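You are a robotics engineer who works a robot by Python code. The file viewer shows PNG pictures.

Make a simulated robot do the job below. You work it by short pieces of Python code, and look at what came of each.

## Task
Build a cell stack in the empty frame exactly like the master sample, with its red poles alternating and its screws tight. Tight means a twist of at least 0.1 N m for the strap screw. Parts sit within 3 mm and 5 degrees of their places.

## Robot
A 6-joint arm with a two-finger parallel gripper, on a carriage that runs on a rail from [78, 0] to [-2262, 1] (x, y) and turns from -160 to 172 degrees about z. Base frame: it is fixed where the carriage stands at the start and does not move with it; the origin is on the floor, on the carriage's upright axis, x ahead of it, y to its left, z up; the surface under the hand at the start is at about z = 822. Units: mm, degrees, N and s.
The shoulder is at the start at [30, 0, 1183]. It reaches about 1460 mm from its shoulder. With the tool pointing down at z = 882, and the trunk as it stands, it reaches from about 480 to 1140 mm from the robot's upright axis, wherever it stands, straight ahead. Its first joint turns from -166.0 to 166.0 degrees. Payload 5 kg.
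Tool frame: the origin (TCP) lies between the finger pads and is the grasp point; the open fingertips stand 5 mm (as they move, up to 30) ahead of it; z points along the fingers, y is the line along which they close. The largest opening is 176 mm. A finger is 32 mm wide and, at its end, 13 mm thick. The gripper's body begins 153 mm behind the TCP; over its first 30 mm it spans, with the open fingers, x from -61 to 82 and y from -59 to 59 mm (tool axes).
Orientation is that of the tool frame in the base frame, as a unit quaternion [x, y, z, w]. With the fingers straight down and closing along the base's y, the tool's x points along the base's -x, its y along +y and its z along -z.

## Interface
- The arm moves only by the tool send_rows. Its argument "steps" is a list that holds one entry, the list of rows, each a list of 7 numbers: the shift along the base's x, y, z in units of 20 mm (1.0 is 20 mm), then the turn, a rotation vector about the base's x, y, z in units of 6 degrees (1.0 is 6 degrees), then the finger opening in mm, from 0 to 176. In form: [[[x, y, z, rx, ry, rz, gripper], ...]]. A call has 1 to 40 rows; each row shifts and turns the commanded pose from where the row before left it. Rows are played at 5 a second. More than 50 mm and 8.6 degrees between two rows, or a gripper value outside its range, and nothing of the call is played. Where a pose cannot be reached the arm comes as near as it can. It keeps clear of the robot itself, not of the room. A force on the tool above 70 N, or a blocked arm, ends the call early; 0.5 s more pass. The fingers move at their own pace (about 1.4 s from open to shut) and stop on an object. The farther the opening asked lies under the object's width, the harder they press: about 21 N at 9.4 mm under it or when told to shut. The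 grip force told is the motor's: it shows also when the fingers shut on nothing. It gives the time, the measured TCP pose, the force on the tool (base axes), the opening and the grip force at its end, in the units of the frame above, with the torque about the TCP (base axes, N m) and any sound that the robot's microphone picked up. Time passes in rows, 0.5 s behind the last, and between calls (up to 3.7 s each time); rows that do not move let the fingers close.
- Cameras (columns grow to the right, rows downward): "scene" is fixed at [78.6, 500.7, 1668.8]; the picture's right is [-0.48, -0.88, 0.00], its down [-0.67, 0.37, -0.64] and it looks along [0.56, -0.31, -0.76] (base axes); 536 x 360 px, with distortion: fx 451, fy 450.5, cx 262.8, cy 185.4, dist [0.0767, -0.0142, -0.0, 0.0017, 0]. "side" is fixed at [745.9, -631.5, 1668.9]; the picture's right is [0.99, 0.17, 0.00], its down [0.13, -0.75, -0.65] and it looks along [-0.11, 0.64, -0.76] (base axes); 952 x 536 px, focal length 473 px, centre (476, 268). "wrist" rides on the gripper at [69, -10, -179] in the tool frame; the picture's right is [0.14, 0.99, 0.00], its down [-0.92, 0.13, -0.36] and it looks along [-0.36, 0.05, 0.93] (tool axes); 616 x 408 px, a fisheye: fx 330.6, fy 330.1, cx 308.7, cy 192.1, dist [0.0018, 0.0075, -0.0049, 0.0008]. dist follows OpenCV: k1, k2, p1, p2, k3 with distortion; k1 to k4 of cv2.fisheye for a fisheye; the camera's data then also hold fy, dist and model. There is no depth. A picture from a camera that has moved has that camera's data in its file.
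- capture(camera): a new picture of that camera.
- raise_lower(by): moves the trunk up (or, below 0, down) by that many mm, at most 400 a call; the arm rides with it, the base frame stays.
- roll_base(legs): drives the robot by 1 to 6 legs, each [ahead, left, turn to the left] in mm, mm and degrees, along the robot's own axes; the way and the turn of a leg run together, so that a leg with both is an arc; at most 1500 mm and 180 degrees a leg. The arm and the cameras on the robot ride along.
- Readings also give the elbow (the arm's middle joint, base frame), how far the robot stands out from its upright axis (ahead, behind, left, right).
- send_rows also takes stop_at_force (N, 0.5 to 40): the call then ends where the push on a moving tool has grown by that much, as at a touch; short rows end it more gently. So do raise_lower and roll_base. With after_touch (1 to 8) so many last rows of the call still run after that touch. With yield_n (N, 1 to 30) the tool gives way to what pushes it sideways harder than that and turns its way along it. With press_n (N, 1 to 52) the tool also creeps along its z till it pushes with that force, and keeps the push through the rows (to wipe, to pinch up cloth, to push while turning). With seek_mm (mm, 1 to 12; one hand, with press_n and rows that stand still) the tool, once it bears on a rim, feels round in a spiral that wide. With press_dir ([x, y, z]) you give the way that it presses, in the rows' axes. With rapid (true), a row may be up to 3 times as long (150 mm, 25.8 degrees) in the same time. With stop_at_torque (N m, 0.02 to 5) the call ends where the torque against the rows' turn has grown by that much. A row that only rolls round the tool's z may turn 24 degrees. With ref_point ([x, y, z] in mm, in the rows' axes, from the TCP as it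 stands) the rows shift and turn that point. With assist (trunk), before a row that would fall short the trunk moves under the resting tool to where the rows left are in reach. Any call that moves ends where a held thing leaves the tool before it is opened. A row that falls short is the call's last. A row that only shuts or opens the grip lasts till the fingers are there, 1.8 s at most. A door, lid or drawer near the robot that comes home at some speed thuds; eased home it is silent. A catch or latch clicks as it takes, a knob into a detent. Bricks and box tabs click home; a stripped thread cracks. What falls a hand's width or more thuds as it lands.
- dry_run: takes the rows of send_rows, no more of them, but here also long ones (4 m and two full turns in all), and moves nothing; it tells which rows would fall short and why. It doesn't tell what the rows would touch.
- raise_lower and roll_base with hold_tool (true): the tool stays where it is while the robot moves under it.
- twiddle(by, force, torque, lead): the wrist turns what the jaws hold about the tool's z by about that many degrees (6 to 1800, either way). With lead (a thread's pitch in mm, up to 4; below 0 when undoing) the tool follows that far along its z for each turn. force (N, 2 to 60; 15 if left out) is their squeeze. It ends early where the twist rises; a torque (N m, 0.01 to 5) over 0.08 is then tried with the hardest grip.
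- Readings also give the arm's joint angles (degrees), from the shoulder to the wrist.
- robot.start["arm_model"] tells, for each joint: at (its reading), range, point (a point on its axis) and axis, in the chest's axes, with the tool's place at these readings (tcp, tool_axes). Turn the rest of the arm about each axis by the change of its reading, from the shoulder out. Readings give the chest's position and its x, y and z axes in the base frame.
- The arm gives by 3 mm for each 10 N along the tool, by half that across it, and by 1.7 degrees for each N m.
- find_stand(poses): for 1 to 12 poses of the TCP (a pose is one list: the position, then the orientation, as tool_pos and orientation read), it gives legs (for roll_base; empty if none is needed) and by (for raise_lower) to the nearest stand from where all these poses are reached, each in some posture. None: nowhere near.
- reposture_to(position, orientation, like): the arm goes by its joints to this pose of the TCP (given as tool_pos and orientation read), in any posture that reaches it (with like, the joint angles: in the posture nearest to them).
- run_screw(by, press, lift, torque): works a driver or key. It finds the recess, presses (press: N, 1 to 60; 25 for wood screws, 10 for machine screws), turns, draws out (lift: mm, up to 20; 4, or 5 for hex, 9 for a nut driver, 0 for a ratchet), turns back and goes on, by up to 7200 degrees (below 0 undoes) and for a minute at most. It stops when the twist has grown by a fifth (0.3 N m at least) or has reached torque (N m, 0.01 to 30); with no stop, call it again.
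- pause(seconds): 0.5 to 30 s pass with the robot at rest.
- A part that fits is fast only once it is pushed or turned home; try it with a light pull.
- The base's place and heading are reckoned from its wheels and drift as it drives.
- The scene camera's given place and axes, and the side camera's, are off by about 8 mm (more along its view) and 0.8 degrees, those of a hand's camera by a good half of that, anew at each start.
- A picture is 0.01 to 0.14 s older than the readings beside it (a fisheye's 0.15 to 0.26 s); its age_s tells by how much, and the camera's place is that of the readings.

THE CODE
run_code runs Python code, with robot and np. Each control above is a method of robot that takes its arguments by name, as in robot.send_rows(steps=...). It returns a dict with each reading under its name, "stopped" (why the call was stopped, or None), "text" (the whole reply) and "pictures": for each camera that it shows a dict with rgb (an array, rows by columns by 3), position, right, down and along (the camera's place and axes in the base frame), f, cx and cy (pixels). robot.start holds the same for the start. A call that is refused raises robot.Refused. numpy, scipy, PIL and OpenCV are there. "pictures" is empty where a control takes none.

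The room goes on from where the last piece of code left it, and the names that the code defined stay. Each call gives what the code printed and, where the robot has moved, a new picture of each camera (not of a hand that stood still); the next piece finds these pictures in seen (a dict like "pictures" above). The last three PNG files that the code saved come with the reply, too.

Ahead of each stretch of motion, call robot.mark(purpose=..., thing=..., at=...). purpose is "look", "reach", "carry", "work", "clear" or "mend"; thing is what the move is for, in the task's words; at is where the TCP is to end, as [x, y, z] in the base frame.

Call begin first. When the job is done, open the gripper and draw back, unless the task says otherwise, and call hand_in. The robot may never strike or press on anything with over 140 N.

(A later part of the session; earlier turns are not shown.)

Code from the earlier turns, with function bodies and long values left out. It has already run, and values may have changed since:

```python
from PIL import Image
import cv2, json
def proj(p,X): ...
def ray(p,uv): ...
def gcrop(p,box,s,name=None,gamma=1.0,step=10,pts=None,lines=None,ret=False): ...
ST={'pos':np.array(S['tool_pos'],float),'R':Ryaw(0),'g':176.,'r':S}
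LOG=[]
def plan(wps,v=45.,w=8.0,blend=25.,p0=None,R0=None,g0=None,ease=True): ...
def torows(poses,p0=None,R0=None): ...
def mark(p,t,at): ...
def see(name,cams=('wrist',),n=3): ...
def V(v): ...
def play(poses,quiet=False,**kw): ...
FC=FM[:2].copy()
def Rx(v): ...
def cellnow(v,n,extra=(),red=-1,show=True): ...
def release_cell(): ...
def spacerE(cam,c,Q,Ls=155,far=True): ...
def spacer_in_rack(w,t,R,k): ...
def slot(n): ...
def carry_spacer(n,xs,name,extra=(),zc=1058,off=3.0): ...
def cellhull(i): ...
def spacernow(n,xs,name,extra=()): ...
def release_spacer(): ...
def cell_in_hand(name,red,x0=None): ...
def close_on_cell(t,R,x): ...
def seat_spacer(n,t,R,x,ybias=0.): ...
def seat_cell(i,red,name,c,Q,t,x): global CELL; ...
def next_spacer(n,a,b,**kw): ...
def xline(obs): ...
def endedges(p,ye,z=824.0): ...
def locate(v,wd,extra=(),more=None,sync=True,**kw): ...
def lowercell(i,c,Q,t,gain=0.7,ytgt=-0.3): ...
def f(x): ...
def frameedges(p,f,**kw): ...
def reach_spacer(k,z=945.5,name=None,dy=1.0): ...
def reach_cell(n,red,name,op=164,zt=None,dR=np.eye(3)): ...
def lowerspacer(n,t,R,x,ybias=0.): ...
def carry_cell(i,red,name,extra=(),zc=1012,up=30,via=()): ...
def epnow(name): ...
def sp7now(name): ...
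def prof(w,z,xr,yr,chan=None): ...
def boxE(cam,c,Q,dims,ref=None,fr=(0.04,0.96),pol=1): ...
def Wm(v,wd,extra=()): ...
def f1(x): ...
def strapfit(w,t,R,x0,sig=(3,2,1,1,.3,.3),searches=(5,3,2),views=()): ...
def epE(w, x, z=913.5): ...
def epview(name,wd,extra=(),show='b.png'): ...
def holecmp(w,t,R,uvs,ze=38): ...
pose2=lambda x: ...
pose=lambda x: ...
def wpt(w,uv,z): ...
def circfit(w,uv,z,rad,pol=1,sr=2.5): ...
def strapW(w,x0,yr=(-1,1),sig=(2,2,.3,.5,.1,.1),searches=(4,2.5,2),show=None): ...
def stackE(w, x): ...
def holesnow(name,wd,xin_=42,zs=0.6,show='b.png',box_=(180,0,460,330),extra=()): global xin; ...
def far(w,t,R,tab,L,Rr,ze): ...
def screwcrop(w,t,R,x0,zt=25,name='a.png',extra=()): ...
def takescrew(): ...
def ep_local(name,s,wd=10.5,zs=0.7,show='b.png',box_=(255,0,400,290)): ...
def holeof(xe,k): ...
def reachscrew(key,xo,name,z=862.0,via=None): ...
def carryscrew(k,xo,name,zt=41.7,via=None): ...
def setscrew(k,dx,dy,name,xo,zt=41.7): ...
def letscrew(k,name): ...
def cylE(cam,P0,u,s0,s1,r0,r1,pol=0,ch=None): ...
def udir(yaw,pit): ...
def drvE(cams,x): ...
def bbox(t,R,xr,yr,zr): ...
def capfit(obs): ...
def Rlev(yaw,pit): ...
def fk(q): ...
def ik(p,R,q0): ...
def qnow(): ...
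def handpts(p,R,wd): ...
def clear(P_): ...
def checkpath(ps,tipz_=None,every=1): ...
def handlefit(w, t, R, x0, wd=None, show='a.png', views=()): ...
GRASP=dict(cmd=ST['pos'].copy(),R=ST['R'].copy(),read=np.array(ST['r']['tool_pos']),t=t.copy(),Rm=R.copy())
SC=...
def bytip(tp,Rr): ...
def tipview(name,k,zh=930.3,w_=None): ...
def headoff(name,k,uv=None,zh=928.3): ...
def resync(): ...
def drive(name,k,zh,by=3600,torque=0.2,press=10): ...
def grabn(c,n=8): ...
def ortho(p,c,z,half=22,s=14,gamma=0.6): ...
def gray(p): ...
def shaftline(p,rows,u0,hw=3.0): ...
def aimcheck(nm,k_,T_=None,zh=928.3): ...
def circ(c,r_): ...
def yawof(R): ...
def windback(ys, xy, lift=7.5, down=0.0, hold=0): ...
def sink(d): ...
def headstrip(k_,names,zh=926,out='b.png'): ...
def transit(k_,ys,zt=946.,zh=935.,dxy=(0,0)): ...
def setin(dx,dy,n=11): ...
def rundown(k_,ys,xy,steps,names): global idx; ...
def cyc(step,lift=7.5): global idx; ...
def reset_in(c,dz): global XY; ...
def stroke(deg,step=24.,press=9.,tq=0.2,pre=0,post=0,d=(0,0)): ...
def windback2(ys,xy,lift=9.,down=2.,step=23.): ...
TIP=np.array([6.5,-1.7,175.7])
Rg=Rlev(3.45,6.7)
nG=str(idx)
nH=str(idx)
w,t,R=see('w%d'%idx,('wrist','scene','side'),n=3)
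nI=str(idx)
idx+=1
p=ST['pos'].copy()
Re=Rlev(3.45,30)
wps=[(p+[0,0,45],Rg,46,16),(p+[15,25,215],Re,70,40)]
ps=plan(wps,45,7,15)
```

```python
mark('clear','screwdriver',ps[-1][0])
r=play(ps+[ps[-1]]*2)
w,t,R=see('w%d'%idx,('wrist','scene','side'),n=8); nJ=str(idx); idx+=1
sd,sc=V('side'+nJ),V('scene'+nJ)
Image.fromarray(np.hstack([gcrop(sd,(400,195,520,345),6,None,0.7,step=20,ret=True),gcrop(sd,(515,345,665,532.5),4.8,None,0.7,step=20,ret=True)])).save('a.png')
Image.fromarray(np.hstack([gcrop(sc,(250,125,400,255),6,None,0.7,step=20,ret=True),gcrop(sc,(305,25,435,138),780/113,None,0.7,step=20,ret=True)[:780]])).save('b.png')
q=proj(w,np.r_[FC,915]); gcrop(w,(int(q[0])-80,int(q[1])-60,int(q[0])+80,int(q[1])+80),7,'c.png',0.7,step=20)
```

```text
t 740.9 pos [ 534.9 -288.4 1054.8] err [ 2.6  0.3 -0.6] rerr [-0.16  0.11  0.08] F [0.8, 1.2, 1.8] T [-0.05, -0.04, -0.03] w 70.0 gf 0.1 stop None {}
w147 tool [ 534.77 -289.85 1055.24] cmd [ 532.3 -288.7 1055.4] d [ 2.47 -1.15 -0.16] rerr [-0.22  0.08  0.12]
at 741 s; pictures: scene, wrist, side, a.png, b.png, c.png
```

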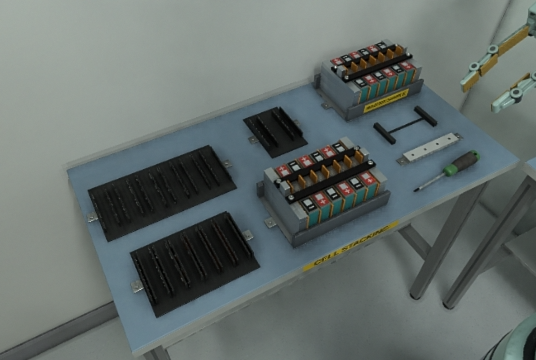

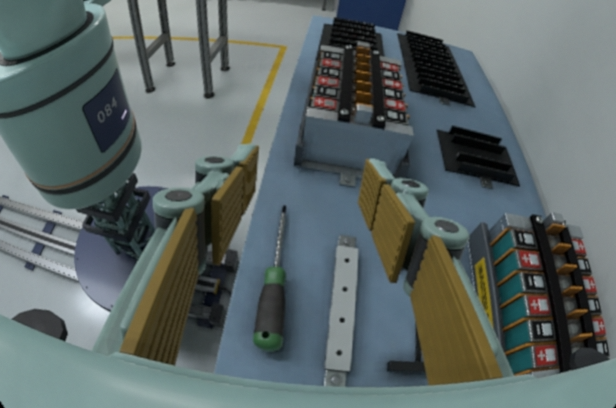

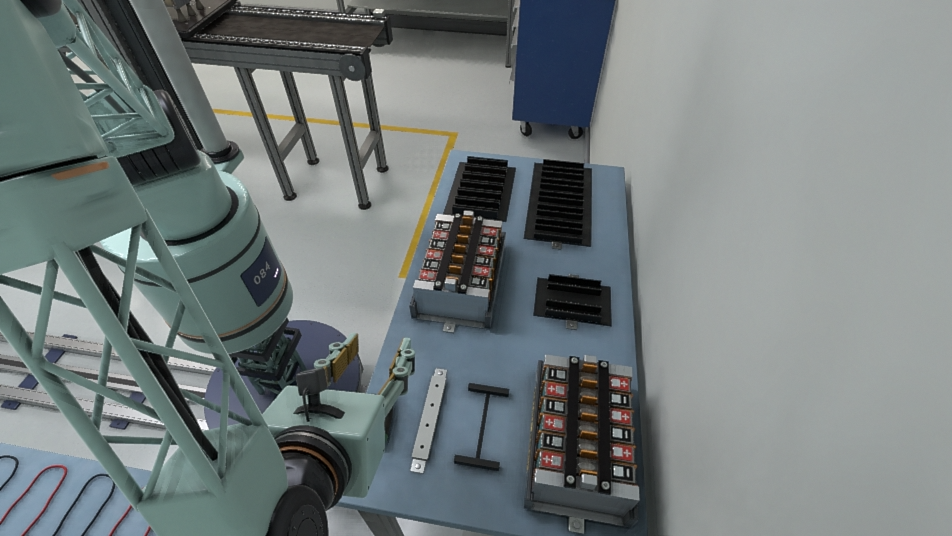

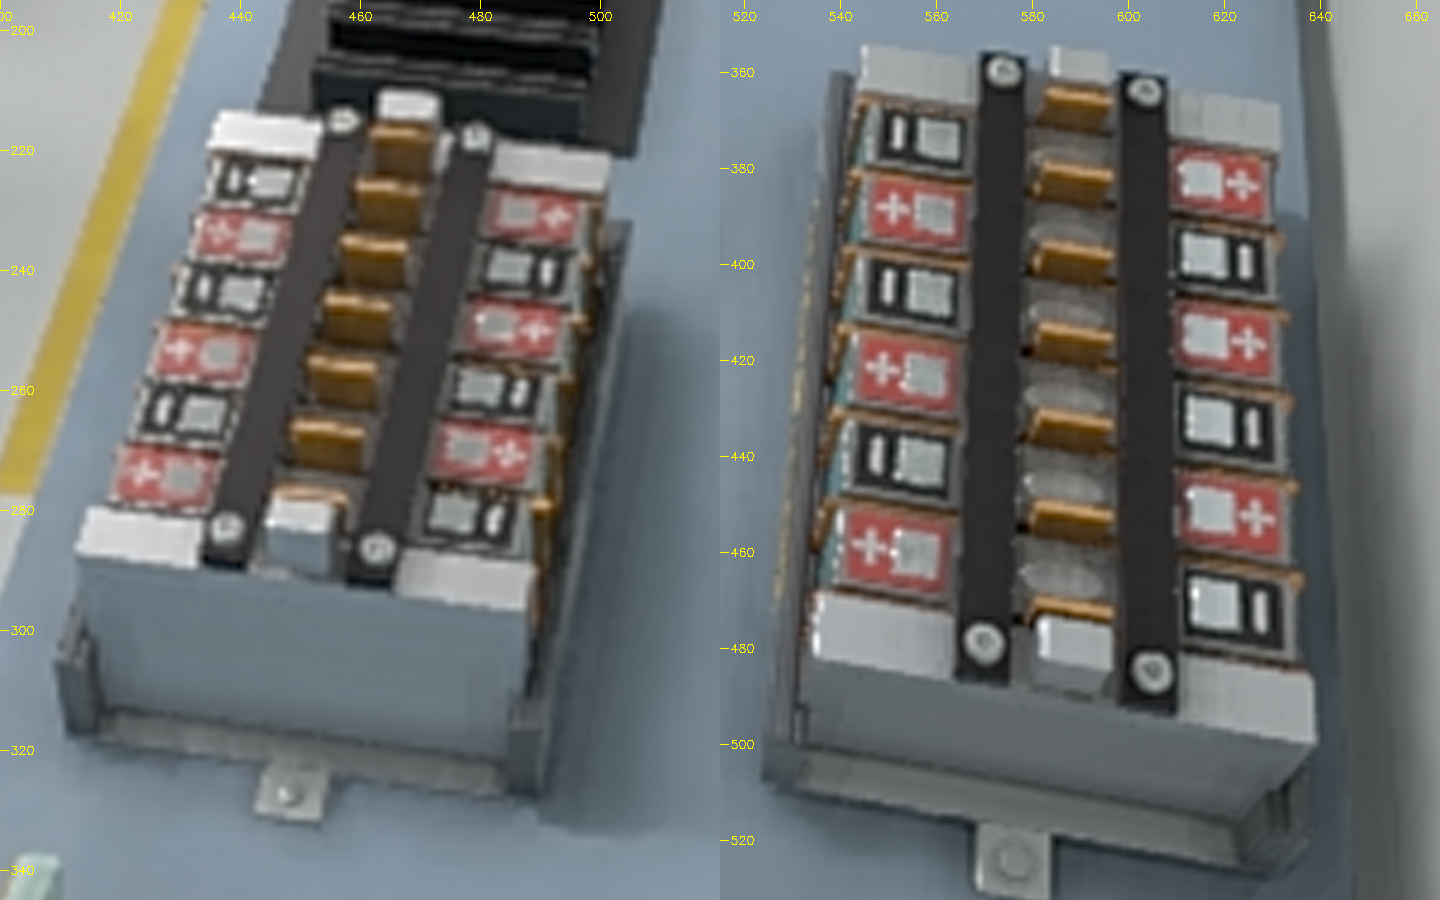

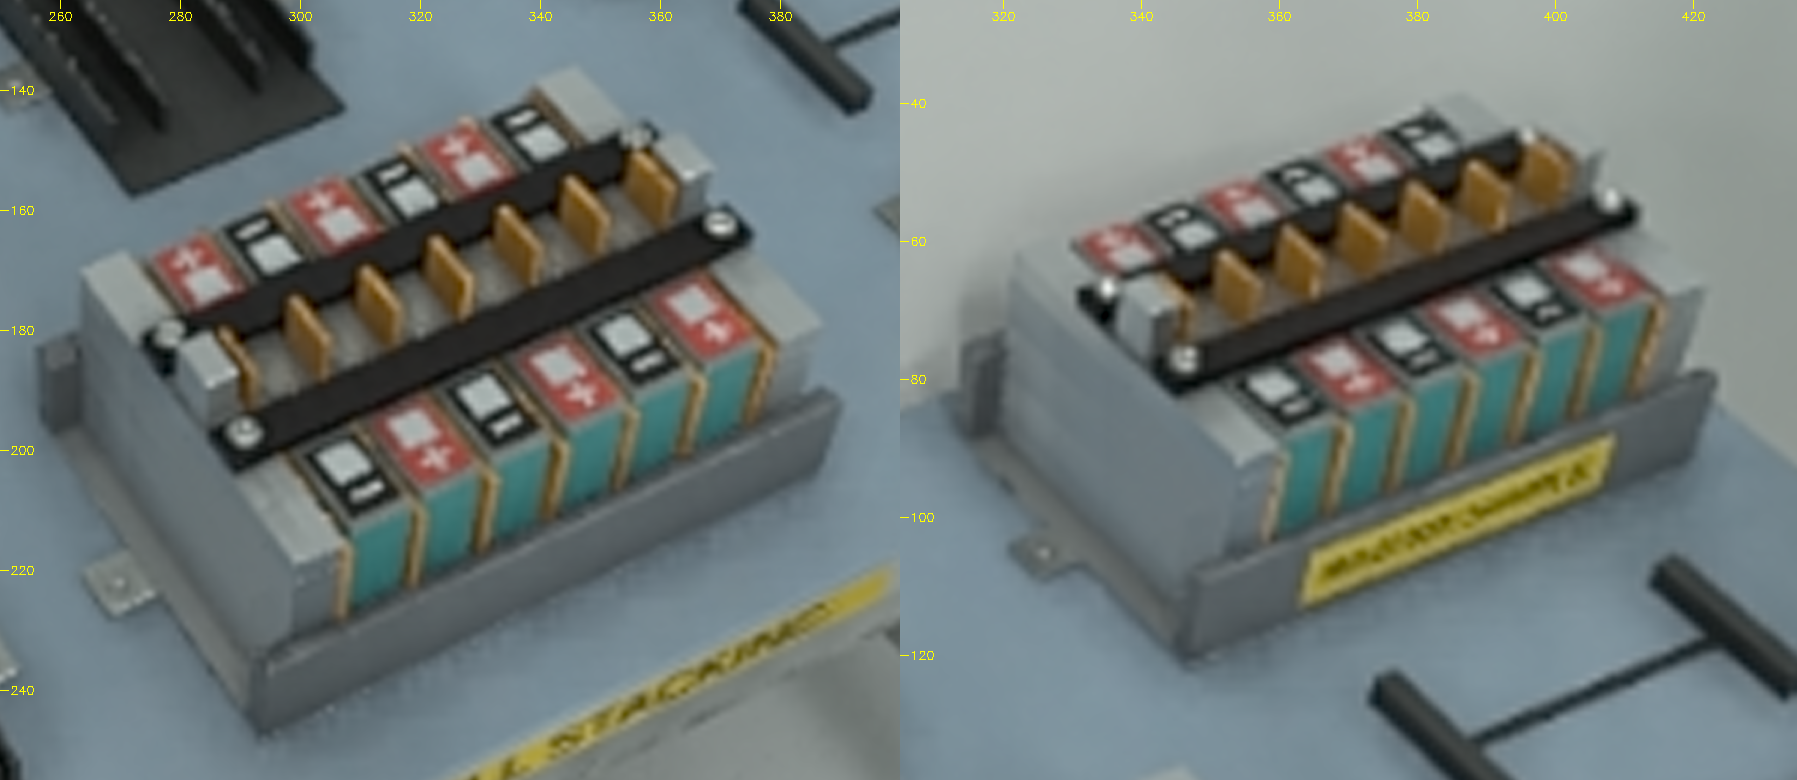

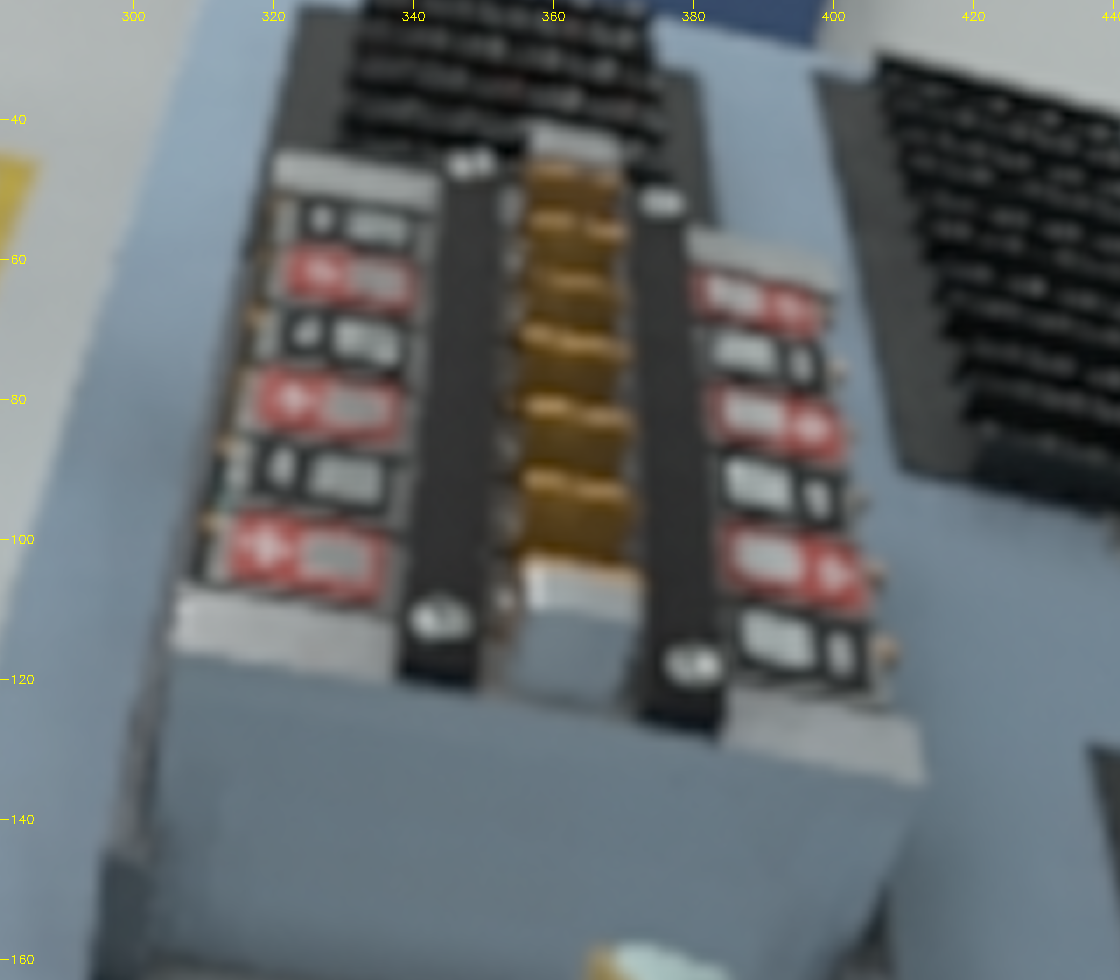

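```python
def cen(p,uv,r=3.6):
    g=gray(p); uv=np.array(uv,float); yy,xx=np.mgrid[:g.shape[0],:g.shape[1]]
    for _ in range(4):
        m=((xx-uv[0])**2+(yy-uv[1])**2)<=r*r; wt=np.clip((g[m]-55)/50,0,1); uv=np.array([(xx[m]*wt).sum(),(yy[m]*wt).sum()])/wt.sum()
    return uv
def zat(p,uv,xy):
    zs=np.arange(915,935,0.05); q=proj(p,np.c_[np.full(zs.size,xy[0]),np.full(zs.size,xy[1]),zs]); i=np.argmin(np.linalg.norm(q-uv,axis=1)); return zs[i]
for k_ in ('fl','fr','nl','nr'):
    out=[]
    for p_,r_ in ((sd,3.3),(w,4.6 if k_[0]=='f' else 3.6)):
        uv=cen(p_,proj(p_,np.r_[SC[k_],923.5]),r_); out.append(round(zat(p_,uv,SC[k_]),1))
    print(k_,'head centre z (side, wrist)',out)
def t2(a_,b_):
    A=np.zeros((3,3)); B=np.zeros(3)
    for p_,uv in (a_,b_):
        d=ray(p_,uv)[0]; d=d/np.linalg.norm(d); M=np.eye(3)-np.outer(d,d); A+=M; B+=M@p_['position']
    return np.linalg.solve(A,B)
for nm_,u1,u2 in (('master fl',(570,479),(408,54)),('master nl',(574,360),(346.5,77)),('mine fl',(437.8,283),(370,162)),('mine nl',(457.2,215),(290.7,197))):
    print(nm_,t2((sd,cen(sd,u1,4.2 if 'master' in nm_ else 3.3)),(sc,cen(sc,u2,2.8))).round(1))
s0=robot.start['pictures']['scene']['rgb']
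Image.fromarray(np.hstack([cv2.resize(s0[20:330,60:536],None,fx=2,fy=2,interpolation=cv2.INTER_CUBIC),cv2.resize(sc['rgb'][20:330,60:536],None,fx=2,fy=2,interpolation=cv2.INTER_CUBIC)])).save('a.png')
print([l.split('\n')[0]+' '+x for l in LOG[-60:] for x in l.split('\n') if 'sound' in x or 'heard' in x or 'crack' in x or 'thud' in x])
```

```text
fl head centre z (side, wrist) [np.float64(925.3), np.float64(927.7)]
fr head centre z (side, wrist) [np.float64(924.9), np.float64(928.6)]
nl head centre z (side, wrist) [np.float64(925.4), np.float64(929.4)]
nr head centre z (side, wrist) [np.float64(924.6), np.float64(929.5)]
master fl [ 847.1 -379.   927.7]
master nl [ 846.7 -170.9  924.2]
mine fl [566.8 -38.3 925.1]
mine nl [566.6 168.6 925.2]
[]
at 741 s; pictures: a.png
```

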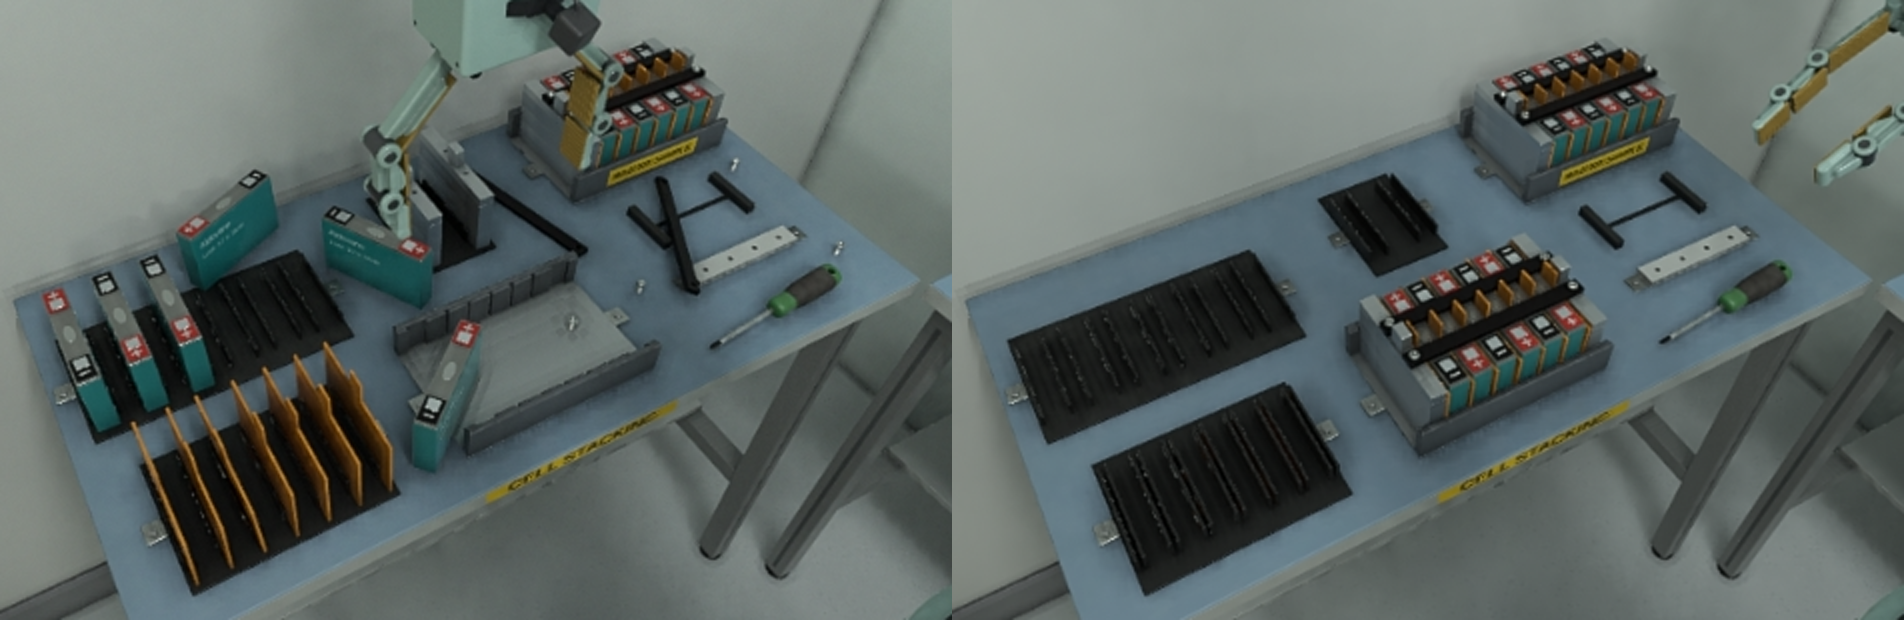

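Request:
hand_in()

```text
Handed in.
```

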